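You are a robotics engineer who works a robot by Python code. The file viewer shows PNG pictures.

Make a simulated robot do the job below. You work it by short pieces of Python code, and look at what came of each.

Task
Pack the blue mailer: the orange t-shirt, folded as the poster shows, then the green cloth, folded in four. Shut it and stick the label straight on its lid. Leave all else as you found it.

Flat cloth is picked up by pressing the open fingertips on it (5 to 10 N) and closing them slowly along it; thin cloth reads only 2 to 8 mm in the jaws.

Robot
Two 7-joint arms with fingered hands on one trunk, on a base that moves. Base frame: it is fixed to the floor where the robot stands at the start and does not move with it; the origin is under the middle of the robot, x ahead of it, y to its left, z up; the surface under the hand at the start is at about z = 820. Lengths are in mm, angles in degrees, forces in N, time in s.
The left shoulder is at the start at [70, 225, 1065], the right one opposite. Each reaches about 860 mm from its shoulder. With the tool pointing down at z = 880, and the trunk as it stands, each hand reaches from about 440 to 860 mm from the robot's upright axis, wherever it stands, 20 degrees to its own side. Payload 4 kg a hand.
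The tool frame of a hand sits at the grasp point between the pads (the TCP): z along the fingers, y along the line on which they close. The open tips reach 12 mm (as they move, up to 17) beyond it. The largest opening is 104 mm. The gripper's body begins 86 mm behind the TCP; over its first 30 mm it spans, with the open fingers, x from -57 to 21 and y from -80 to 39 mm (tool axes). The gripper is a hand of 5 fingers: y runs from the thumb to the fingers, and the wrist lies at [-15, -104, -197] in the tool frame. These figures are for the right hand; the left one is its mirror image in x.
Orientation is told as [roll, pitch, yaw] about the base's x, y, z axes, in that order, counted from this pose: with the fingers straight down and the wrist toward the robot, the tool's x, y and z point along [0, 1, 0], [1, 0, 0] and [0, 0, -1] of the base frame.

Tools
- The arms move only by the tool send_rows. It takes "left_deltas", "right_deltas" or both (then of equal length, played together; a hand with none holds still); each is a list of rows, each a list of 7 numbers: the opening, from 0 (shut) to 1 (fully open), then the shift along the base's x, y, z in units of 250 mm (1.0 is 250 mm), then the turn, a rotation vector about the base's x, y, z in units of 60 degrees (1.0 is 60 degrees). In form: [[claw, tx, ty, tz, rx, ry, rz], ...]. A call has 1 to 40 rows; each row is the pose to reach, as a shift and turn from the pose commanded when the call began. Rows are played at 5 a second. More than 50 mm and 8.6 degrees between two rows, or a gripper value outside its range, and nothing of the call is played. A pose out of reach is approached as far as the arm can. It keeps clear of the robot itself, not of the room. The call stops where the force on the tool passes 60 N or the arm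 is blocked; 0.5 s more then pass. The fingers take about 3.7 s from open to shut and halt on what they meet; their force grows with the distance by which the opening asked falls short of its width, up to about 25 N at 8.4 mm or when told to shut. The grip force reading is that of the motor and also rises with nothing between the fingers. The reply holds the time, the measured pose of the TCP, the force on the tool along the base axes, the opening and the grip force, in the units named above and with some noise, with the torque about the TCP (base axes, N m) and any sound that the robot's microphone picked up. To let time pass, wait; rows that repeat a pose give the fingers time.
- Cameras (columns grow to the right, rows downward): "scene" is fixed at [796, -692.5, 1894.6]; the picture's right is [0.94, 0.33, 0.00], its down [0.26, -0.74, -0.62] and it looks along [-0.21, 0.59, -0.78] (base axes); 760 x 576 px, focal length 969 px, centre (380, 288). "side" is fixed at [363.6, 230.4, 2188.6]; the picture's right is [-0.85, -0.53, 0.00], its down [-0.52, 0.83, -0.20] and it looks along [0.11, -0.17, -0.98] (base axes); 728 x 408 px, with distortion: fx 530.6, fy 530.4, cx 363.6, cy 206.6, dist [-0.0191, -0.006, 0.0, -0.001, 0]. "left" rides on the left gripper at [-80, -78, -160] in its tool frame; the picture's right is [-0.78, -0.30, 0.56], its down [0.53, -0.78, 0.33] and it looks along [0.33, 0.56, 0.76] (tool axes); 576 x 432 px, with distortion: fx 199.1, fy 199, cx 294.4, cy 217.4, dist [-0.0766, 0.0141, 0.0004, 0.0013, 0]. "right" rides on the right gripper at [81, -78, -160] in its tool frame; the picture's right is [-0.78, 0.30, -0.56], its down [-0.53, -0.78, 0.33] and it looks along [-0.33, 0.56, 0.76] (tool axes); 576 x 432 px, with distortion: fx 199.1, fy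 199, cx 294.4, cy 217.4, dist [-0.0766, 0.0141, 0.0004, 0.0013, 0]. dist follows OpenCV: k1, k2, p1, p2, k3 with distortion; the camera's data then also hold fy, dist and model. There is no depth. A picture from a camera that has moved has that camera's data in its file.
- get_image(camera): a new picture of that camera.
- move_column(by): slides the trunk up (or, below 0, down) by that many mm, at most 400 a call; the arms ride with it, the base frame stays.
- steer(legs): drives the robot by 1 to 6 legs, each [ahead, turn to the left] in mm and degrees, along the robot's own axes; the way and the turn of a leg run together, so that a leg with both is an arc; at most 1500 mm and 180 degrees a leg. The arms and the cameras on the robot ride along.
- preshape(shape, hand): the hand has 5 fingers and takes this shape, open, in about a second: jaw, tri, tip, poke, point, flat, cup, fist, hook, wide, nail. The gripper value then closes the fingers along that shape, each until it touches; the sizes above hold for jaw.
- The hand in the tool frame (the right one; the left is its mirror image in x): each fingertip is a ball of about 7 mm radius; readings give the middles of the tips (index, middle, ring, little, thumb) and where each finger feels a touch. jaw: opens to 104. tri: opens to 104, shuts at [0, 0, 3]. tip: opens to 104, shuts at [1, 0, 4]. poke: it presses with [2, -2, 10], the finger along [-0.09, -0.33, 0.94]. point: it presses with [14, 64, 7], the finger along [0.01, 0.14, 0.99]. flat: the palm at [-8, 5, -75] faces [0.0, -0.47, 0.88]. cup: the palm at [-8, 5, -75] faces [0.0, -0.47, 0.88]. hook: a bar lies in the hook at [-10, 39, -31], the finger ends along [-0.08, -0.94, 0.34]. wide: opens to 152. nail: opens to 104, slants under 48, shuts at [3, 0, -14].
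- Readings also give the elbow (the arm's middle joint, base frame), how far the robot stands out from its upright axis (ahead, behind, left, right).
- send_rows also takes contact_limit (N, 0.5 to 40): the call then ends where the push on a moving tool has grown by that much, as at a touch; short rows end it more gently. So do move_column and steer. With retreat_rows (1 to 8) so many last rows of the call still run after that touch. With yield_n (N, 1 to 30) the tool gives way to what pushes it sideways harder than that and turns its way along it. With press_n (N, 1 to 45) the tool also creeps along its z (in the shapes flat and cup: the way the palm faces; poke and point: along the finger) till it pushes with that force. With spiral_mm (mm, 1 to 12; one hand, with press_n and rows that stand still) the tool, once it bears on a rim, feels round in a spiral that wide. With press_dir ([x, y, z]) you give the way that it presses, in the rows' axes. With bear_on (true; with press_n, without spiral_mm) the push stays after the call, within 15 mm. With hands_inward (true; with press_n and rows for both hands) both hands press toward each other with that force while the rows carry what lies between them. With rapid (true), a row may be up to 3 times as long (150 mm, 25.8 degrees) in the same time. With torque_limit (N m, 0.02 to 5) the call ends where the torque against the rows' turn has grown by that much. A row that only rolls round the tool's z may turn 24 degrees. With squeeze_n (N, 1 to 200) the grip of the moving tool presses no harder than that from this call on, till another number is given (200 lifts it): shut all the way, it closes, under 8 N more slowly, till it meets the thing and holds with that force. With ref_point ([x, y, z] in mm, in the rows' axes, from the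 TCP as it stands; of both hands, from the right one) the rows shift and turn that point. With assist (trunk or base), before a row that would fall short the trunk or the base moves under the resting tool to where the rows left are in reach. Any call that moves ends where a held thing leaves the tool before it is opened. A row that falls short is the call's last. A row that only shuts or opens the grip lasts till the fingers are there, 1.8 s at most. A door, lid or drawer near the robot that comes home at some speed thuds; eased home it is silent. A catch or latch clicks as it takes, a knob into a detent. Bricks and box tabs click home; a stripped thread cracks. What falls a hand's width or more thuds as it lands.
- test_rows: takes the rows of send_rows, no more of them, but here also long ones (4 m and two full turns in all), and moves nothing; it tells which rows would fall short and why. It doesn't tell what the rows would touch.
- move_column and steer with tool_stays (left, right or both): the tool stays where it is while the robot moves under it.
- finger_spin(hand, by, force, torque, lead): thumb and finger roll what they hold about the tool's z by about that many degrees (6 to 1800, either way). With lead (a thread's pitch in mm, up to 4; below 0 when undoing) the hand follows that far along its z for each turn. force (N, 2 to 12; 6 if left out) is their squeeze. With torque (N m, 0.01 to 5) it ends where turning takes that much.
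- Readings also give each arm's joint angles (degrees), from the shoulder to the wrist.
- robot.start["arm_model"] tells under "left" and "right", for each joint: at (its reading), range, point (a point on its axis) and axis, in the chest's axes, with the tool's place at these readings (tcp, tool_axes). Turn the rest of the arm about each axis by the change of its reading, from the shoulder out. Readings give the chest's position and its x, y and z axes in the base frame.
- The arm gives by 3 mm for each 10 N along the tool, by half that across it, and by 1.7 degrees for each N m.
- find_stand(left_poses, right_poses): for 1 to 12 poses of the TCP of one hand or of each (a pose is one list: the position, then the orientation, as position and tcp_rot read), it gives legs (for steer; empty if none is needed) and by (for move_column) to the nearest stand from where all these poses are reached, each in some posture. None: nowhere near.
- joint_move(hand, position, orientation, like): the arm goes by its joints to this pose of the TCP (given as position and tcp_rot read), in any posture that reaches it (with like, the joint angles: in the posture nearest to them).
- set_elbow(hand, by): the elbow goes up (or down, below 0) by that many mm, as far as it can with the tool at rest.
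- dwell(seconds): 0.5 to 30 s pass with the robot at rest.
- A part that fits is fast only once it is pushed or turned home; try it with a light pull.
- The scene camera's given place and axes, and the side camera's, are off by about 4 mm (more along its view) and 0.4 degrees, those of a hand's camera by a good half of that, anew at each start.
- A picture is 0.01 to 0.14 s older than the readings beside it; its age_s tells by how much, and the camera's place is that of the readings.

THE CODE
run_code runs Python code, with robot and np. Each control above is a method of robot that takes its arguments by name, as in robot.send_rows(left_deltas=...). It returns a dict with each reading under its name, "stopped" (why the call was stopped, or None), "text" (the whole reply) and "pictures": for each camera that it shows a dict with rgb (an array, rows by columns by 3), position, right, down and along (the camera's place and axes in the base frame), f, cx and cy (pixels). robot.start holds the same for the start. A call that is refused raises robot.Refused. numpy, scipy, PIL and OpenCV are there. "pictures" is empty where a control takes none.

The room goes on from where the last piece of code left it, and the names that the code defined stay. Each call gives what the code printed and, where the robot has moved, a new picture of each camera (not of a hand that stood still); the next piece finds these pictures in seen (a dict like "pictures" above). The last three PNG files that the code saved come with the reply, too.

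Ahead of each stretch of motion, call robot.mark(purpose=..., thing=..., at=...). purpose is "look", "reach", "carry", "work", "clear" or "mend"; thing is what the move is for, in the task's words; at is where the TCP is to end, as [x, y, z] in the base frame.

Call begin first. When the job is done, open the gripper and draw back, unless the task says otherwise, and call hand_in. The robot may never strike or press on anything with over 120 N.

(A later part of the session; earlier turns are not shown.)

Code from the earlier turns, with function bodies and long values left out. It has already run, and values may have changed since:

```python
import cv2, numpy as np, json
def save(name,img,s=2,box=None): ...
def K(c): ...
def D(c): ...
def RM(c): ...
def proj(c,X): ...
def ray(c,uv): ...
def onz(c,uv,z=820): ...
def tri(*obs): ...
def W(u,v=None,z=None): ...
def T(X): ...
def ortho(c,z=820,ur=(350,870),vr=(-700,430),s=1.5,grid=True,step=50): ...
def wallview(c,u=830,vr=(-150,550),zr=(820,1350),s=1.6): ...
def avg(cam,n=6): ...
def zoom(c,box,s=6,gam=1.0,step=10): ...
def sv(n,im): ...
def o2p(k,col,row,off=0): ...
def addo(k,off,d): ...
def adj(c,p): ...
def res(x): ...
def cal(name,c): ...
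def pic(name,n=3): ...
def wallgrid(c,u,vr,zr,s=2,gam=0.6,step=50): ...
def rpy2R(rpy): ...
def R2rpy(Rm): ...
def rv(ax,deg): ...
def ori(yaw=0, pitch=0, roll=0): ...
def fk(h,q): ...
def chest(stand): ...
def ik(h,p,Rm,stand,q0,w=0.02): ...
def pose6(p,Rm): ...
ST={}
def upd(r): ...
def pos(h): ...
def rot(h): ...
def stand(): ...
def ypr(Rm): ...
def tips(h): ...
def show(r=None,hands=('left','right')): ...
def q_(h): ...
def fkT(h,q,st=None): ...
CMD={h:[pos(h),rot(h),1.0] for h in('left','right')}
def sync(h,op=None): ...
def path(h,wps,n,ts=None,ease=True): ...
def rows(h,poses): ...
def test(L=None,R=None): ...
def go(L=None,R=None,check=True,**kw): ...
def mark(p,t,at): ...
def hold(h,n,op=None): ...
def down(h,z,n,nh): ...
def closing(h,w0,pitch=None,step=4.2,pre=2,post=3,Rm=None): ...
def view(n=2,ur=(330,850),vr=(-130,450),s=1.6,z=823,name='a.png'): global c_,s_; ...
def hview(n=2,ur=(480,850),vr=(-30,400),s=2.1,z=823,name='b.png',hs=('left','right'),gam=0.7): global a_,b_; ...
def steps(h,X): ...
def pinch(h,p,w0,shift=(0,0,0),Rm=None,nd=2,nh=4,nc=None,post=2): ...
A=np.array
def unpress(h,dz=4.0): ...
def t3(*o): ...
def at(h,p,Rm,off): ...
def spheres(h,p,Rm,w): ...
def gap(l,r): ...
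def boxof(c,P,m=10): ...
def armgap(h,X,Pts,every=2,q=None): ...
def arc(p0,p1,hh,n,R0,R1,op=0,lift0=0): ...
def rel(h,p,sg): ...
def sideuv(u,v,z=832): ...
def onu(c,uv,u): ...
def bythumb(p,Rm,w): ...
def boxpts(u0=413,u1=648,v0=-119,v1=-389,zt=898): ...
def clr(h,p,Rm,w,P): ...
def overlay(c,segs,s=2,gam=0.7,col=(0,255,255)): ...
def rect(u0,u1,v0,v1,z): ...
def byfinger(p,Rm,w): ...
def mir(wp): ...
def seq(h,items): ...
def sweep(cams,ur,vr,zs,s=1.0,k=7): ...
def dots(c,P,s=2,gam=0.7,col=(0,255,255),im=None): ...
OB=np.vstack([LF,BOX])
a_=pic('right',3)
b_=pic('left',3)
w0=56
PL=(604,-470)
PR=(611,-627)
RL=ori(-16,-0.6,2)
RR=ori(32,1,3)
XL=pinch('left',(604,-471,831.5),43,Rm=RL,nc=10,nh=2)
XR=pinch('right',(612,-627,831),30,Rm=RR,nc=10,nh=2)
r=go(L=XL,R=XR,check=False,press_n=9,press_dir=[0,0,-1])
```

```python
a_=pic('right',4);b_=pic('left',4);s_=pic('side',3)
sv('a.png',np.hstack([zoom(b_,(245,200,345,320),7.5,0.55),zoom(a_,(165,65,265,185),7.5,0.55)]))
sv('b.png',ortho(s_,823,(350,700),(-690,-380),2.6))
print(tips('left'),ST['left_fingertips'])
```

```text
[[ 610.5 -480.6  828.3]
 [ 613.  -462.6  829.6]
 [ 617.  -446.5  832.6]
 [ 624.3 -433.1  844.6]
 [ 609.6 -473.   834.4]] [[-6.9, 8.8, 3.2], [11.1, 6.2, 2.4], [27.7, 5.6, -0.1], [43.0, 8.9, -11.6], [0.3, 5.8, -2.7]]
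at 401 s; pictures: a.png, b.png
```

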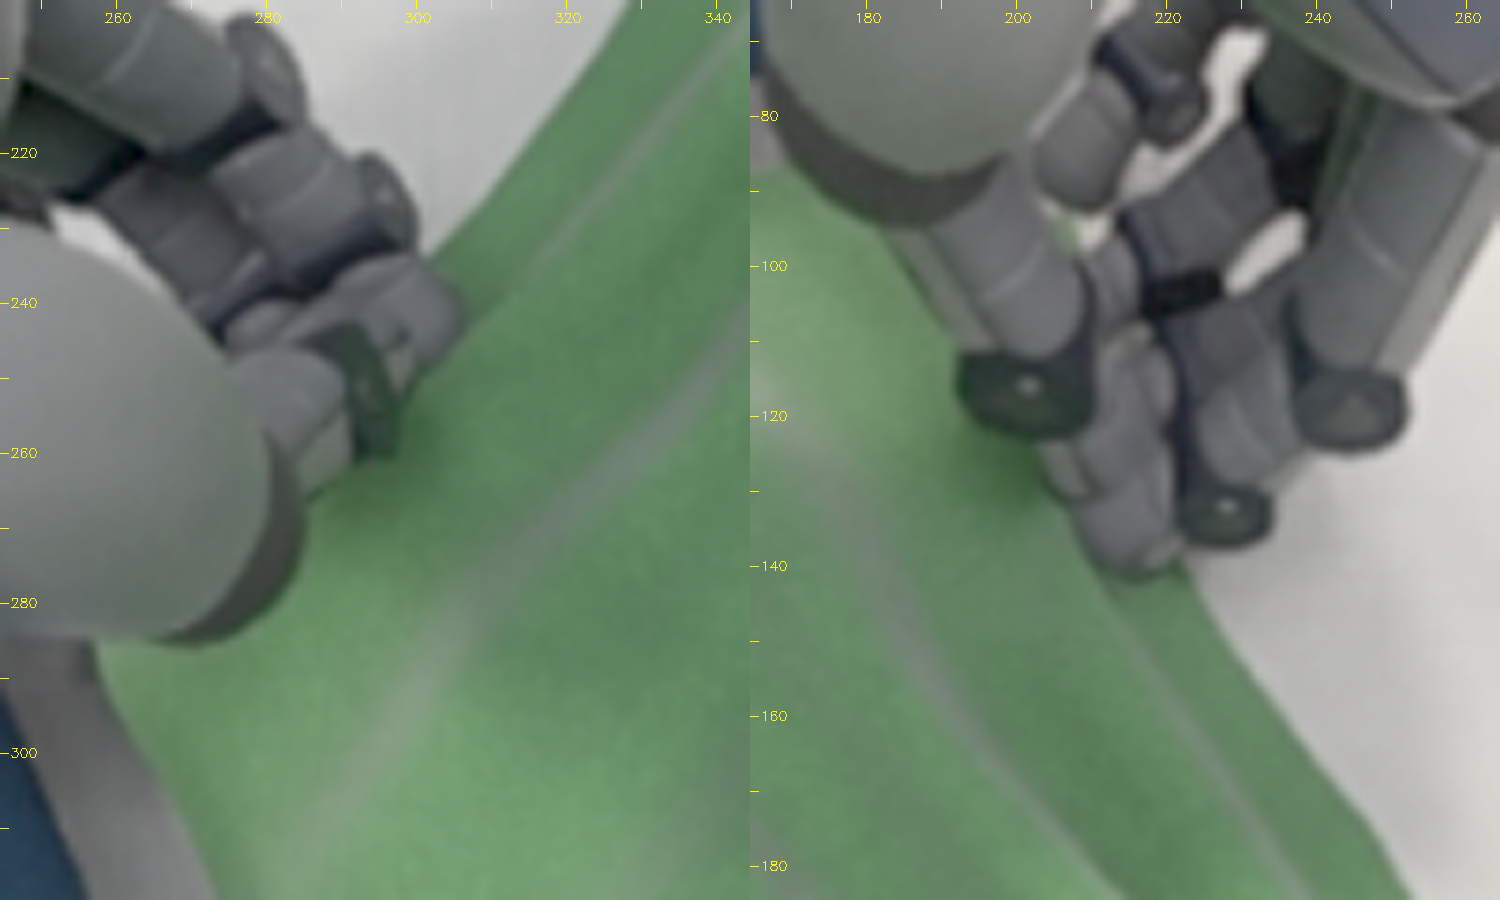

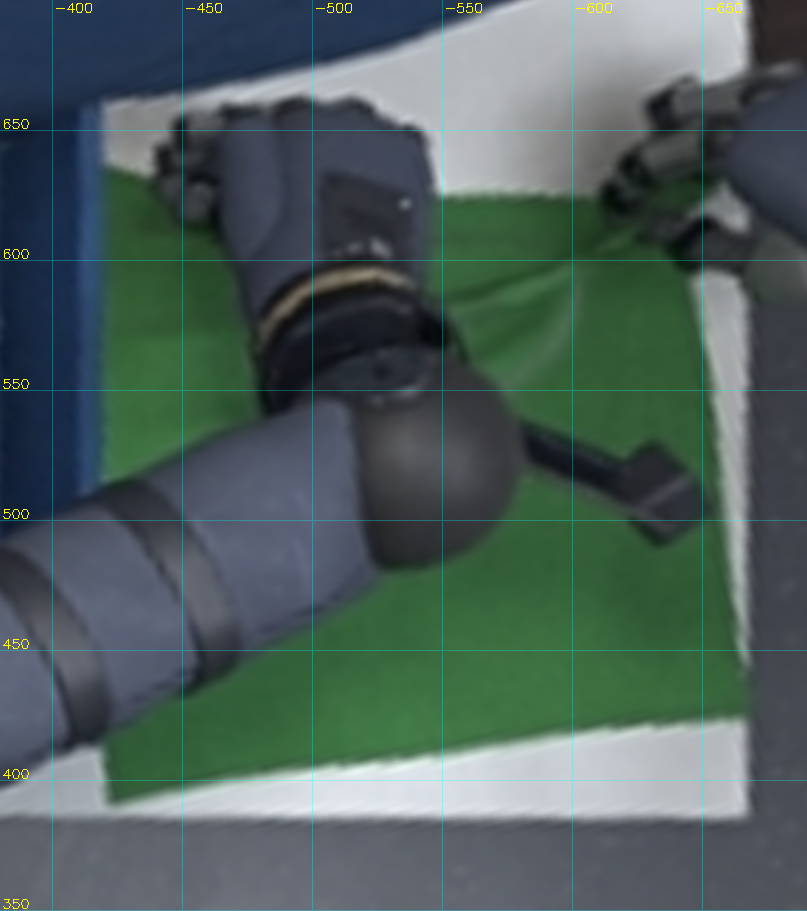

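```python
sync('left',5/104); CMD['left'][0][2]-=3
w0=54;PL=(597,-465);RL=ori(-16,1.6,5)
S,_=spheres('left',(*PL,833),RL,w0); print(S[[0,5,10,24]].round(1).tolist(),clr('left',(*PL,842),RL,w0,OB),gap(((*PL,835),RL,w0),(pos('right'),rot('right'),5)))
XL=path('left',[((604,-471,843),ori(-16,0,3),12),((600,-468,847),ori(-16,1,4),36),((*PL,841),RL,w0)],11,ts=[2,7,11],ease=False)
print([clr('left',x[0],x[1],x[2]*104,OB)[0] for x in XL])
mark('mend','green cloth',(*PL,841))
r=go(L=XL)
hview(2,(480,700),(-690,-380),2.8,825)
```

```text
[[628.2, -479.9, 830.4], [632.8, -463.6, 831.9], [637.3, -447.5, 836.4], [564.5, -455.4, 829.1]] (8, 19) (np.float64(20.4), 28, 28)
[6, 4, 3, 3, 3, 4, 4, 5, 6, 7, 8]
test: every row is in reach
t 404.5 stopped: None
  > right_touch: [[5.6, 13.3, 12.2], -, -, -, -]
  > left joints allow a turn about the tool's z of: [80.0, -40.0]
stand [ -22.4 -373.9    2.9 1146.6]
left [ 596.2 -464.5  836.4] ypr [-16.1   1.2   5.3] F [-0.5 -1.4  1.2] w 51.7 g 0.0 elbow [ 353. -160. 1050.] q [ 73.  -2. -86.  68.  38. -69.  56.]
at 406 s; pictures: scene, right, left, side, b.png
```

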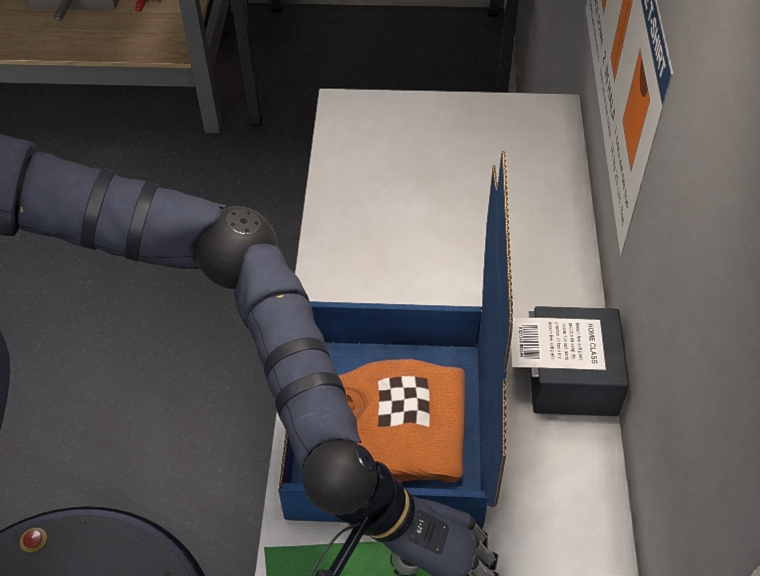

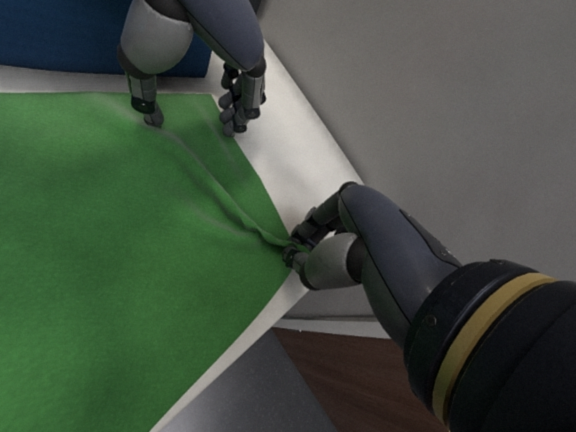

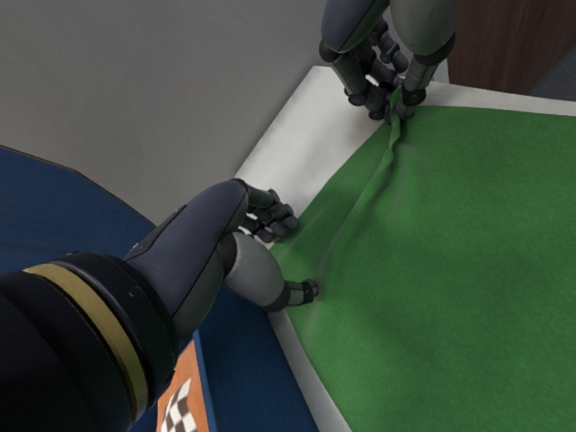

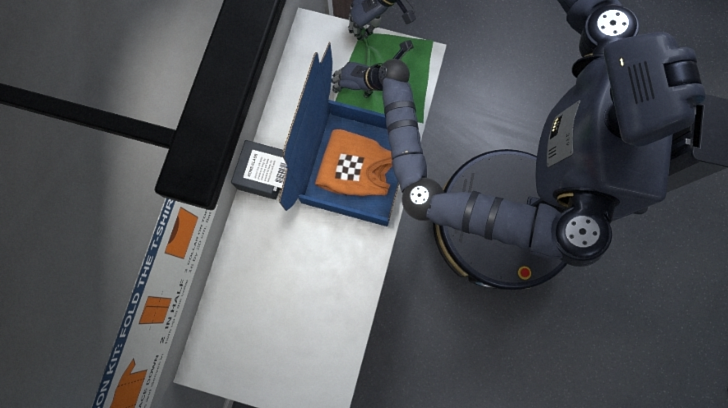

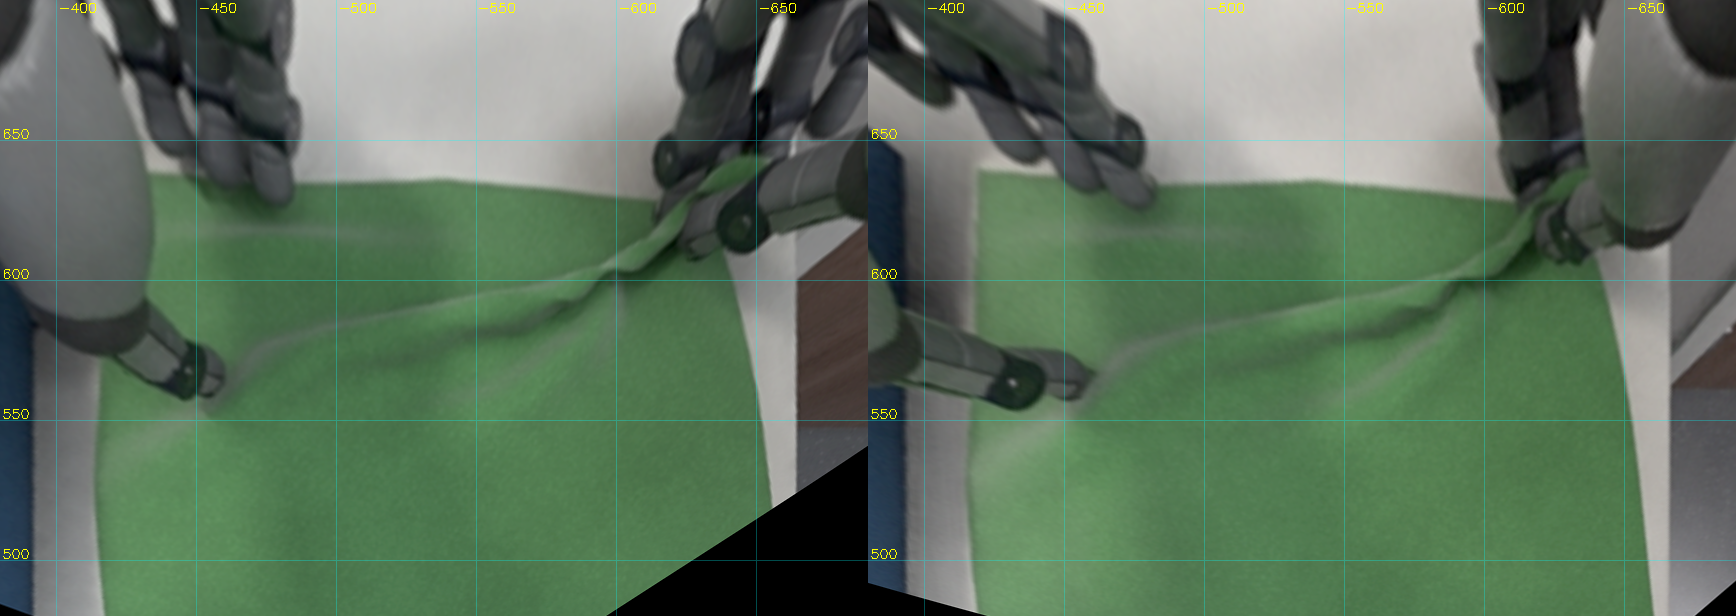

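```python
sync('left',52/104)
w0=62;PL=(609.5,-471);RL=ori(-16,1.3,6)
S,_=spheres('left',(*PL,833),RL,w0); print(S[[0,5,10,24]].round(1).tolist(),clr('left',(*PL,839),RL,w0,OB),gap(((*PL,835),RL,w0),(pos('right'),rot('right'),5)))
XL=path('left',[((603,-469,841),RL,58),((*PL,838),RL,w0)],4)
r=go(L=XL)
if r and not r['stopped']:
    mark('work','green cloth',(*PL,832))
    r=go(L=pinch('left',(*PL,833),w0,nc=14,nh=3),check=False,press_n=8,press_dir=[0,0,-1])
    hview(2,(480,700),(-690,-380),2.8,825); print(tips('left'))
```

```text
[[644.5, -486.9, 830.3], [649.2, -470.7, 832.0], [653.6, -454.7, 836.8], [573.1, -460.2, 829.2]] (7, 19) (np.float64(10.4), 28, 28)
test: every row is in reach
t 407.3 stopped: None
  > right_touch: [[5.4, 12.9, 11.4], -, -, -, -]
  > left joints allow a turn about the tool's z of: [70.0, -40.0]
stand [ -22.3 -373.9    2.9 1146.6]
left [ 610.1 -471.   838.3] ypr [-15.7   1.    6. ] F [-1.2 -0.8  0. ] w 60.5 g 0.1 elbow [ 353. -178. 1054.] q [ 73.  -5. -86.  62.  39. -68.  54.]
t 414.8 stopped: stopped in row 21 (left hand): the held thing left the tool; the commanded pose is now the measured one
  > left_mean force: [1.35, -1.49, 8.01]
  > left_touch: [[-10.4, 11.0, 11.8], -, -, -, -]
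  > right_mean force: [-1.93, -0.96, 10.55]
  > left joints allow a turn about the tool's z of: [70.0, -40.0]
  > stopped in row 21 (left hand): the held thing left the tool; the commanded pose is now the measured one
stand [ -21.5 -374.3    2.9 1146.4]
left [ 611.7 -472.2  833.3] ypr [-15.6   1.8   5.8] F [ 1.9 -1.7  6.5] w 0.0 g 0.0 elbow [ 352. -178. 1049.] q [ 72.  -5. -85.  62.  37. -67.  55.]
[[ 620.4 -480.8  828.4]
 [ 620.1 -463.2  830.6]
 [ 619.8 -445.3  835.3]
 [ 626.1 -432.7  850.1]
 [ 608.  -470.1  830.6]]
at 415 s; pictures: scene, left, side, b.png
```

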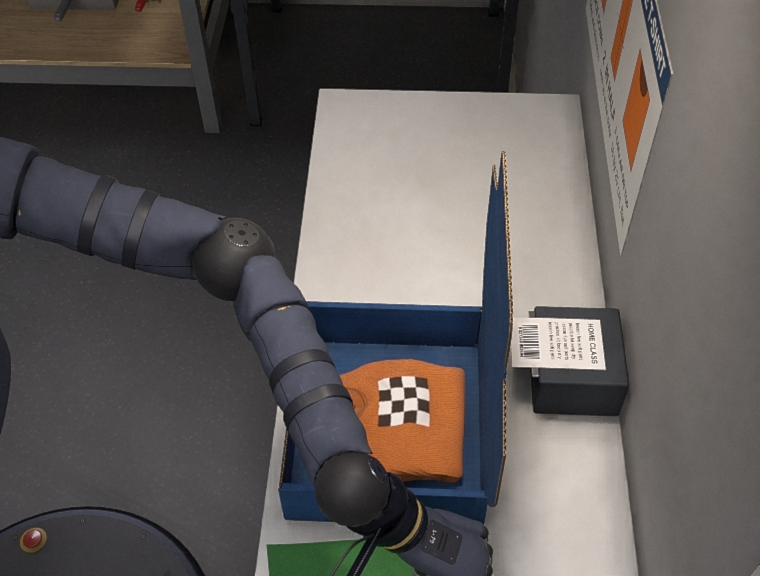

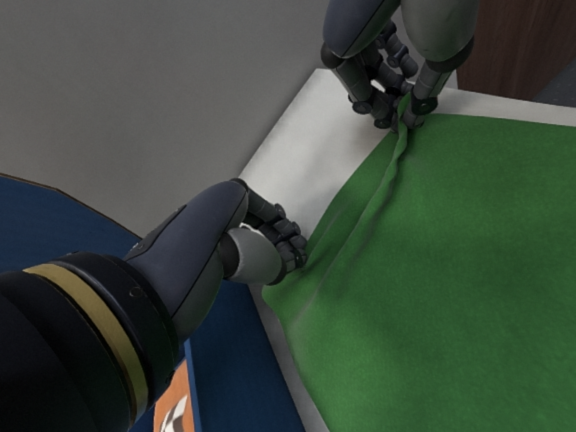

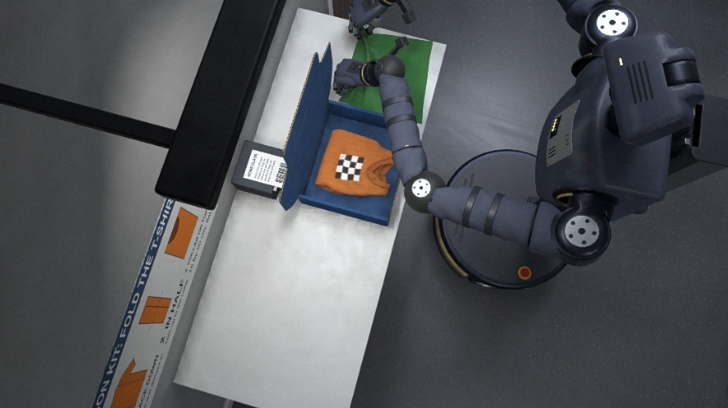

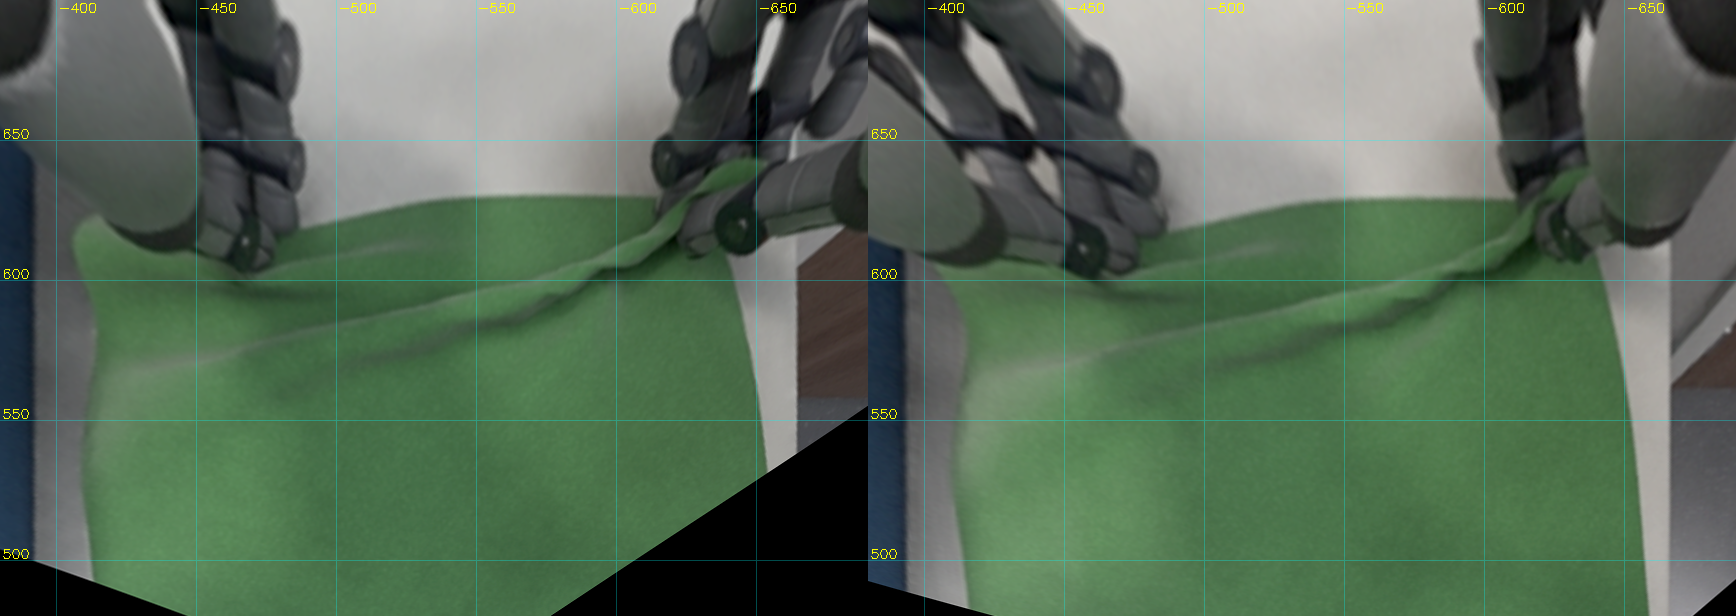

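```python
sync('left',0.0); CMD['left'][0][2]-=1
sync('right',0.0); CMD['right'][0][2]-=4
RL=ori(-18,2,6)
XL=path('left',[((608,-474,846),ori(-16,3,7),8),((596,-475,862),ori(-17,5,7),36),((588,-472,864),RL,66)],13,ts=[2,7,13],ease=False)
XR=path('right',[((611,-626,842),ori(33,2,3),0),((604,-624,872),ori(35,6,3),0)],8)
XR+= [XR[-1]]*5
print([clr('left',x[0],x[1],x[2]*104,OB)[0] for x in XL],min(float(gap((a[0],a[1],a[2]*104),(b[0],b[1],5))[0]) for a,b in zip(XL,XR)))
mark('mend','green cloth',(588,-472,864))
r=go(L=XL,R=XR)
hview(2,(480,700),(-690,-380),2.8,825)
```

```text
[8, 8, 8, 8, 10, 12, 14, 15, 15, 15, 15, 14, 14] 8.0
test: every row is in reach
t 418.5 stopped: None
  > left joints allow a turn about the tool's z of: [90.0, -50.0]
  > right joints allow a turn about the tool's z of: [190.0, -110.0]
stand [ -20.9 -374.5    2.9 1146.6]
left [ 586.6 -472.3  863.1] ypr [-18.3   1.8   6.2] F [-1.  -0.8 -2.6] w 65.5 g 0.1 elbow [ 356. -158. 1058.] q [ 74.  -2. -84.  72.  38. -72.  55.]
right [ 604.8 -624.3  874.2] ypr [35.2  5.9  3.2] F [-0.8  2.  -3.6] w 2.3 g 24.8 elbow [ 249. -864. 1109.] q [ 78.  61. -88.  90.  91. -38.  -6.]
at 419 s; pictures: scene, right, left, side, b.png
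```

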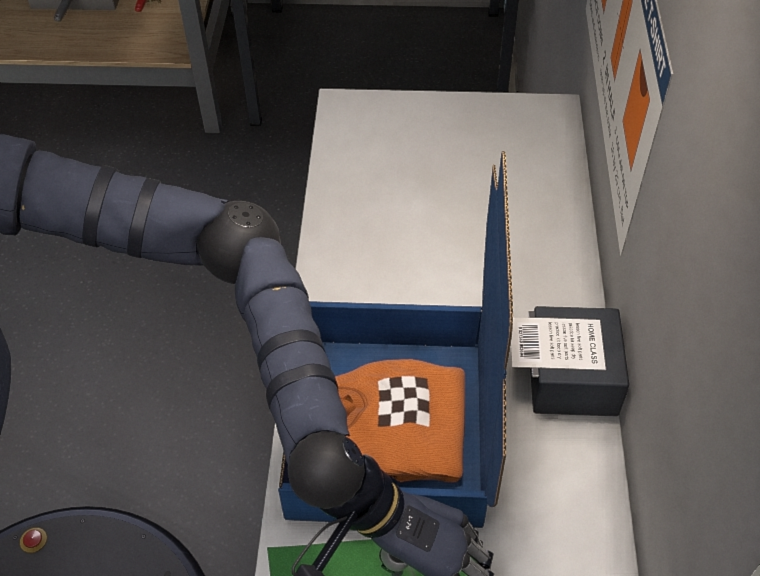

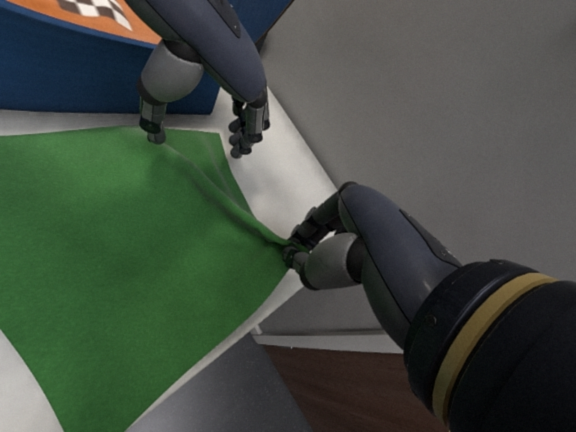

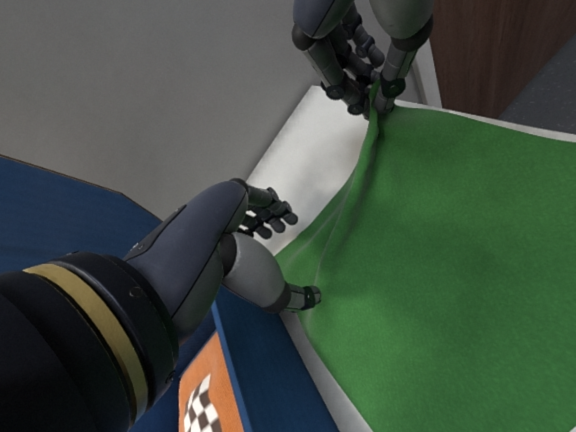

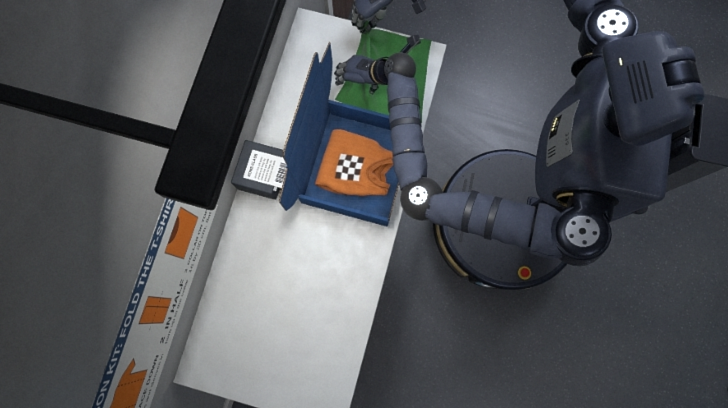

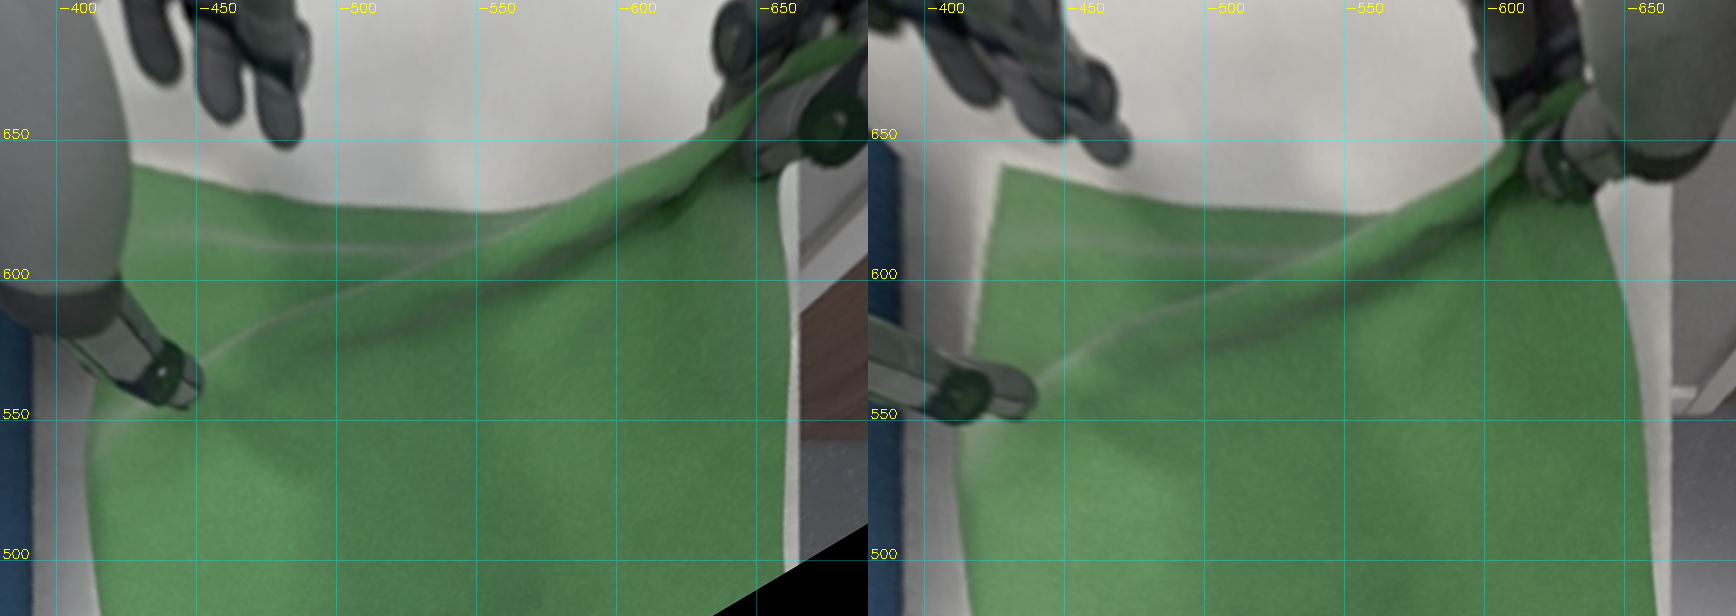

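```python
w0=80;PL=(594,-473);RL=ori(-11,0.6,3)
S,_=spheres('left',(*PL,833),RL,w0); print(S[[0,5,10,24]].round(1).tolist(),clr('left',(*PL,839),RL,w0,OB),gap(((*PL,833),RL,w0),(pos('right'),rot('right'),5)))
sync('left',66/104)
XL=path('left',[((590,-474,856),ori(-13,1,4),78),((*PL,838),RL,w0)],6)
print([clr('left',x[0],x[1],x[2]*104,OB)[0] for x in XL],[float(gap((a[0],a[1],a[2]*104),(pos('right'),rot('right'),5))[0]) for a in XL])
def pinch2(h,p,w0,yaw,roll,dh=1.6,nc=None,nh=3,post=2,shift=(0,0,0)):
    nc=nc or int(w0//4.4)
    f=lambda w: ori(yaw,min(4.0,np.degrees(np.arcsin(dh/(w+14)))-0.4),roll)
    X=path(h,[(p,f(w0))],2);X+=[X[-1]]*nh
    for i in range(1,nc+1):
        w=w0*(1-i/nc); X.append((A(p,float)+A(shift)*i/nc,f(w),w/104))
    return X+[X[-1]]*post
print(test(L=XL))
```

```text
[[639.1, -487.7, 830.2], [642.3, -471.0, 831.1], [645.5, -454.5, 835.0], [547.9, -463.9, 829.5]] (14, 19) (np.float64(30.4), 28, 28)
[15, 15, 15, 14, 14, 14] [25.5, 23.4, 21.9, 22.2, 25.1, 28.1]
test: every row is in reach
True
at 419 s; pictures: scene, side
```

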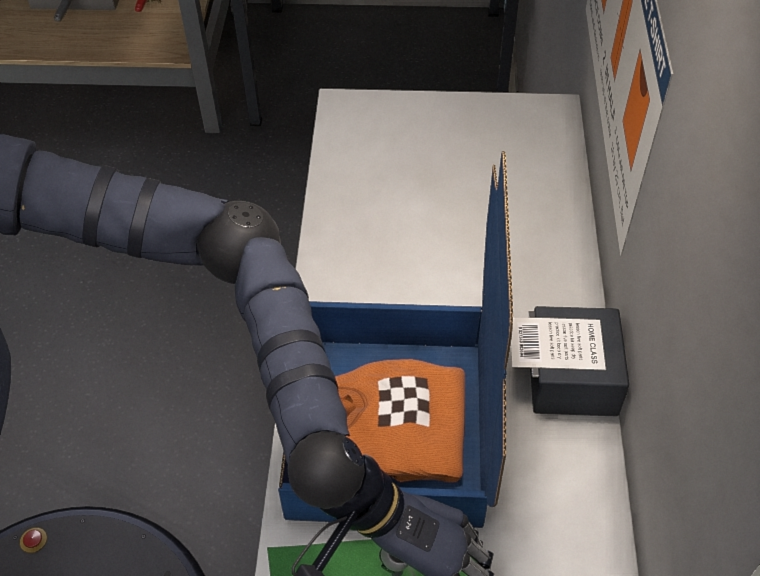

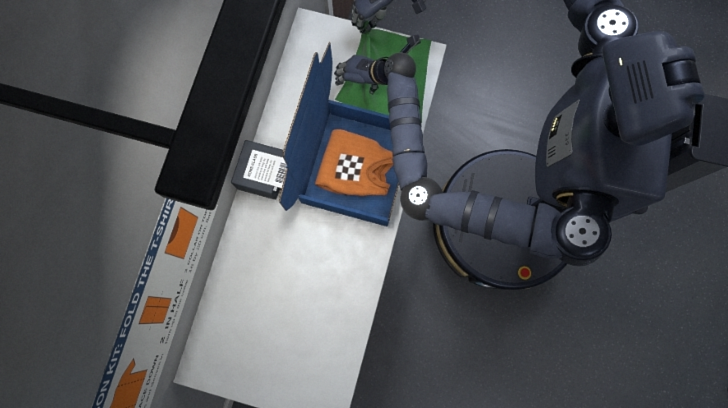

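```python
w0=80;PL=(594,-474);RL=ori(-8,0.6,3)
XL=path('left',[((590,-474,856),ori(-13,1,4),78),((*PL,838),RL,w0)],6)
mark('work','green cloth',(*PL,832))
r=go(L=XL)
if r and not r['stopped']:
    r=go(L=pinch2('left',(*PL,833),w0,-8,3),check=False,press_n=8,press_dir=[0,0,-1])
    hview(2,(480,700),(-690,-380),2.8,825); print(tips('left'))
```

```text
test: every row is in reach
t 420.3 stopped: None
  > left joints allow a turn about the tool's z of: [90.0, -40.0]
stand [ -20.8 -374.7    2.9 1147.2]
left [ 594.3 -474.5  838.5] ypr [-7.7  0.6  3. ] F [-1.1 -1.3 -0.7] w 80.6 g 0.1 elbow [ 352. -177. 1051.] q [ 73.  -5. -86.  66.  37. -73.  65.]
t 426.0 stopped: None
  > left_mean force: [-1.81, -0.88, 9.24]
  > left_touch: [[-9.4, 11.8, 11.4], -, -, -, -]
  > right_mean force: [-0.06, 0.02, -1.32]
  > left joints allow a turn about the tool's z of: [90.0, -40.0]
stand [ -22.2 -374.     2.9 1147.2]
left [ 594.2 -474.1  831.2] ypr [-7.9  4.1  2.7] F [-2.7 -1.7  8.5] w 8.6 g 24.7 elbow [ 350. -170. 1042.] q [ 71.  -4. -87.  68.  32. -71.  68.]
[[ 605.7 -481.5  828.6]
 [ 605.6 -464.7  829.9]
 [ 607.1 -448.5  833.2]
 [ 609.5 -433.6  845.9]
 [ 594.3 -475.4  832.6]]
at 427 s; pictures: scene, left, side, b.png
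```

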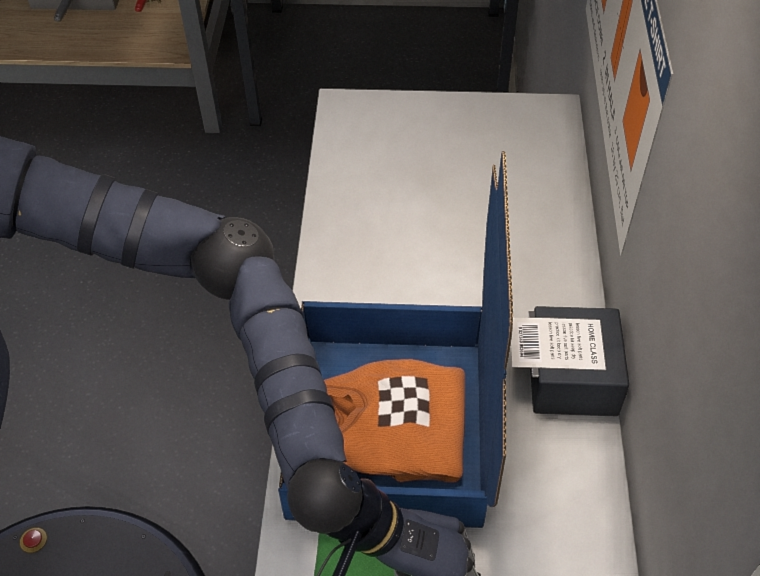

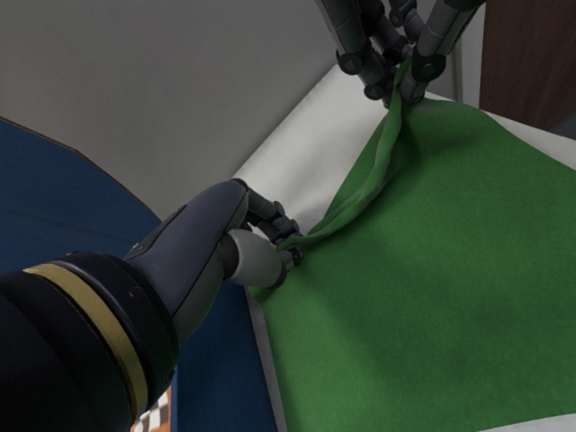

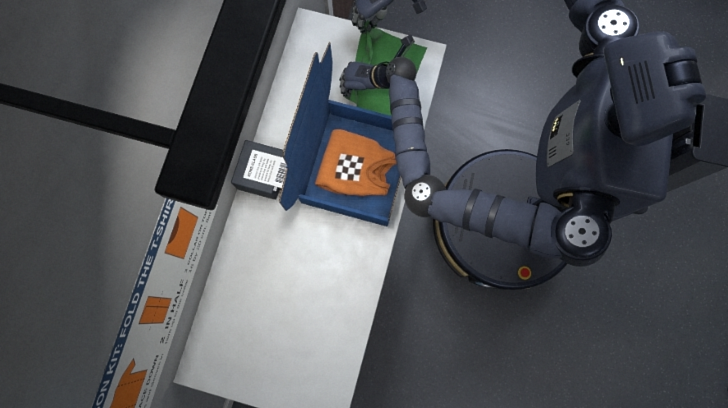

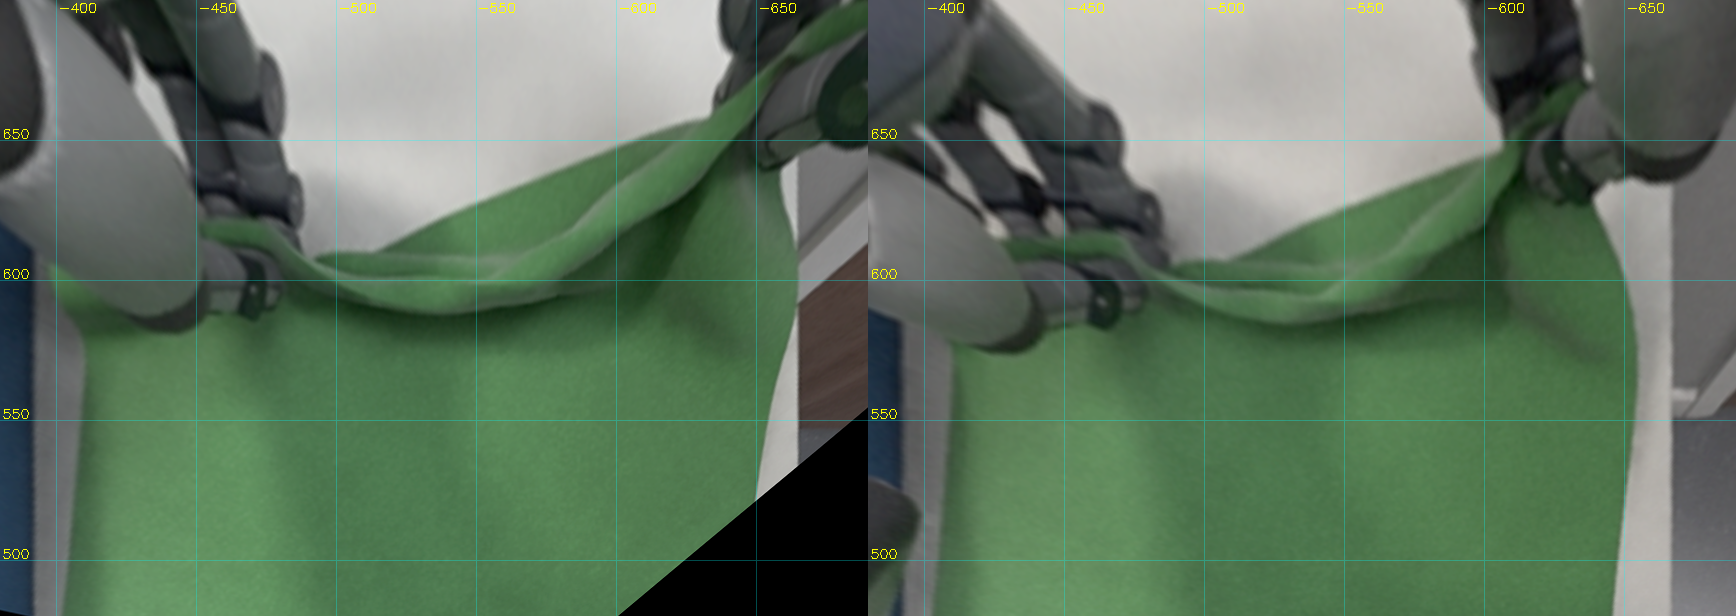

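```python
a_=pic('right',3);b_=pic('left',3);s_=pic('side',3);c_=pic('scene',2)
sv('b.png',np.hstack([ortho(c,822,(380,680),(-690,-370),1.95) for c in (s_,a_,b_)]))
sv('a.png',np.hstack([zoom(b_,(235,30,435,310),3.4,0.55),zoom(a_,(130,70,330,350),3.4,0.55)]))
```

```text
at 427 s; pictures: b.png, a.png
```

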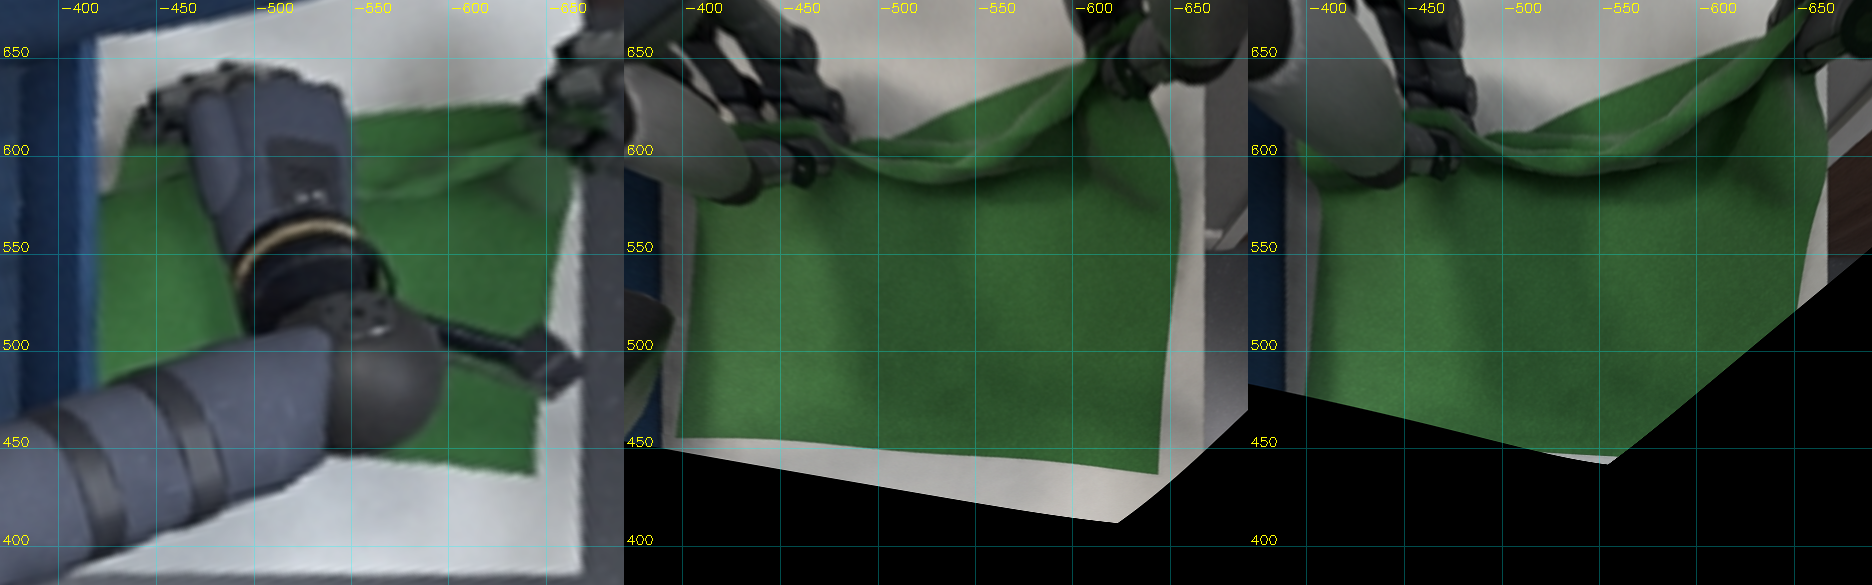

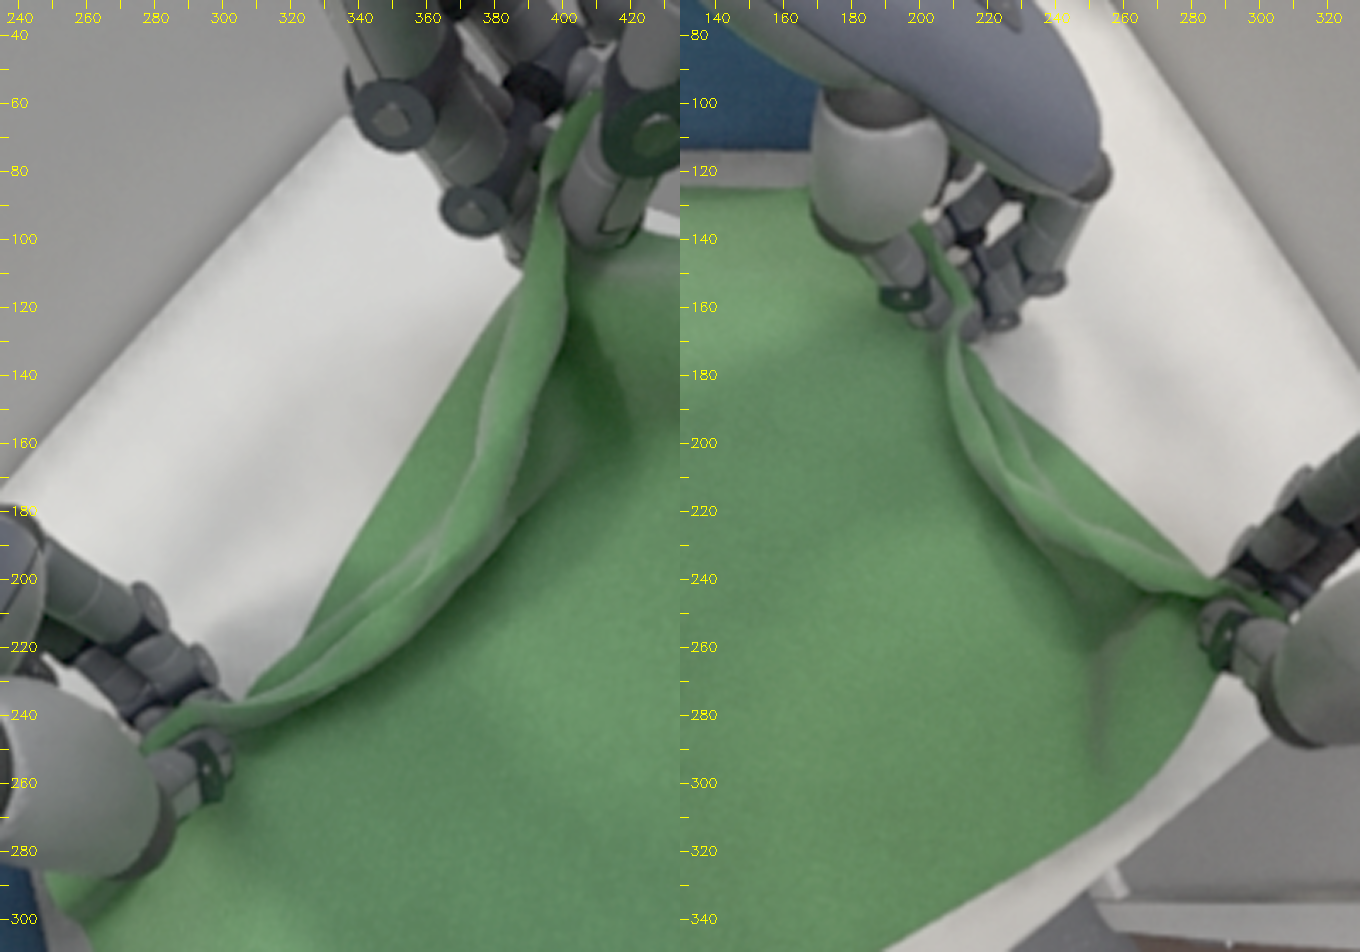

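```python
sync('left',0.0); CMD['left'][0][2]-=5
RL=ori(-10,2,3)
XL=path('left',[((595,-474,833),ori(-8,3,3),22),((596,-474,838),RL,44),((594,-475,864),RL,52)],13,ts=[4.5,9,13],ease=False)
print([clr('left',x[0],x[1],x[2]*104,OB)[0] for x in XL],min(float(gap((a[0],a[1],a[2]*104),(pos('right'),rot('right'),5))[0]) for a in XL))
mark('mend','green cloth',(594,-475,864))
r=go(L=XL)
hview(3,(400,700),(-690,-380),2.8,825)
```

```text
[22, 21, 20, 19, 18, 17, 17, 16, 15, 14, 13, 12, 10] 17.0
test: every row is in reach
t 430.1 stopped: None
  > left joints allow a turn about the tool's z of: [90.0, -40.0]
stand [ -20.9 -374.6    2.9 1146.7]
left [ 593.7 -474.6  863.1] ypr [-9.8  1.8  3.4] F [-1.  -1.3 -0.9] w 50.8 g 0.1 elbow [ 358. -169. 1066.] q [ 76.  -3. -86.  69.  39. -73.  64.]
at 430 s; pictures: scene, left, side, b.png
```

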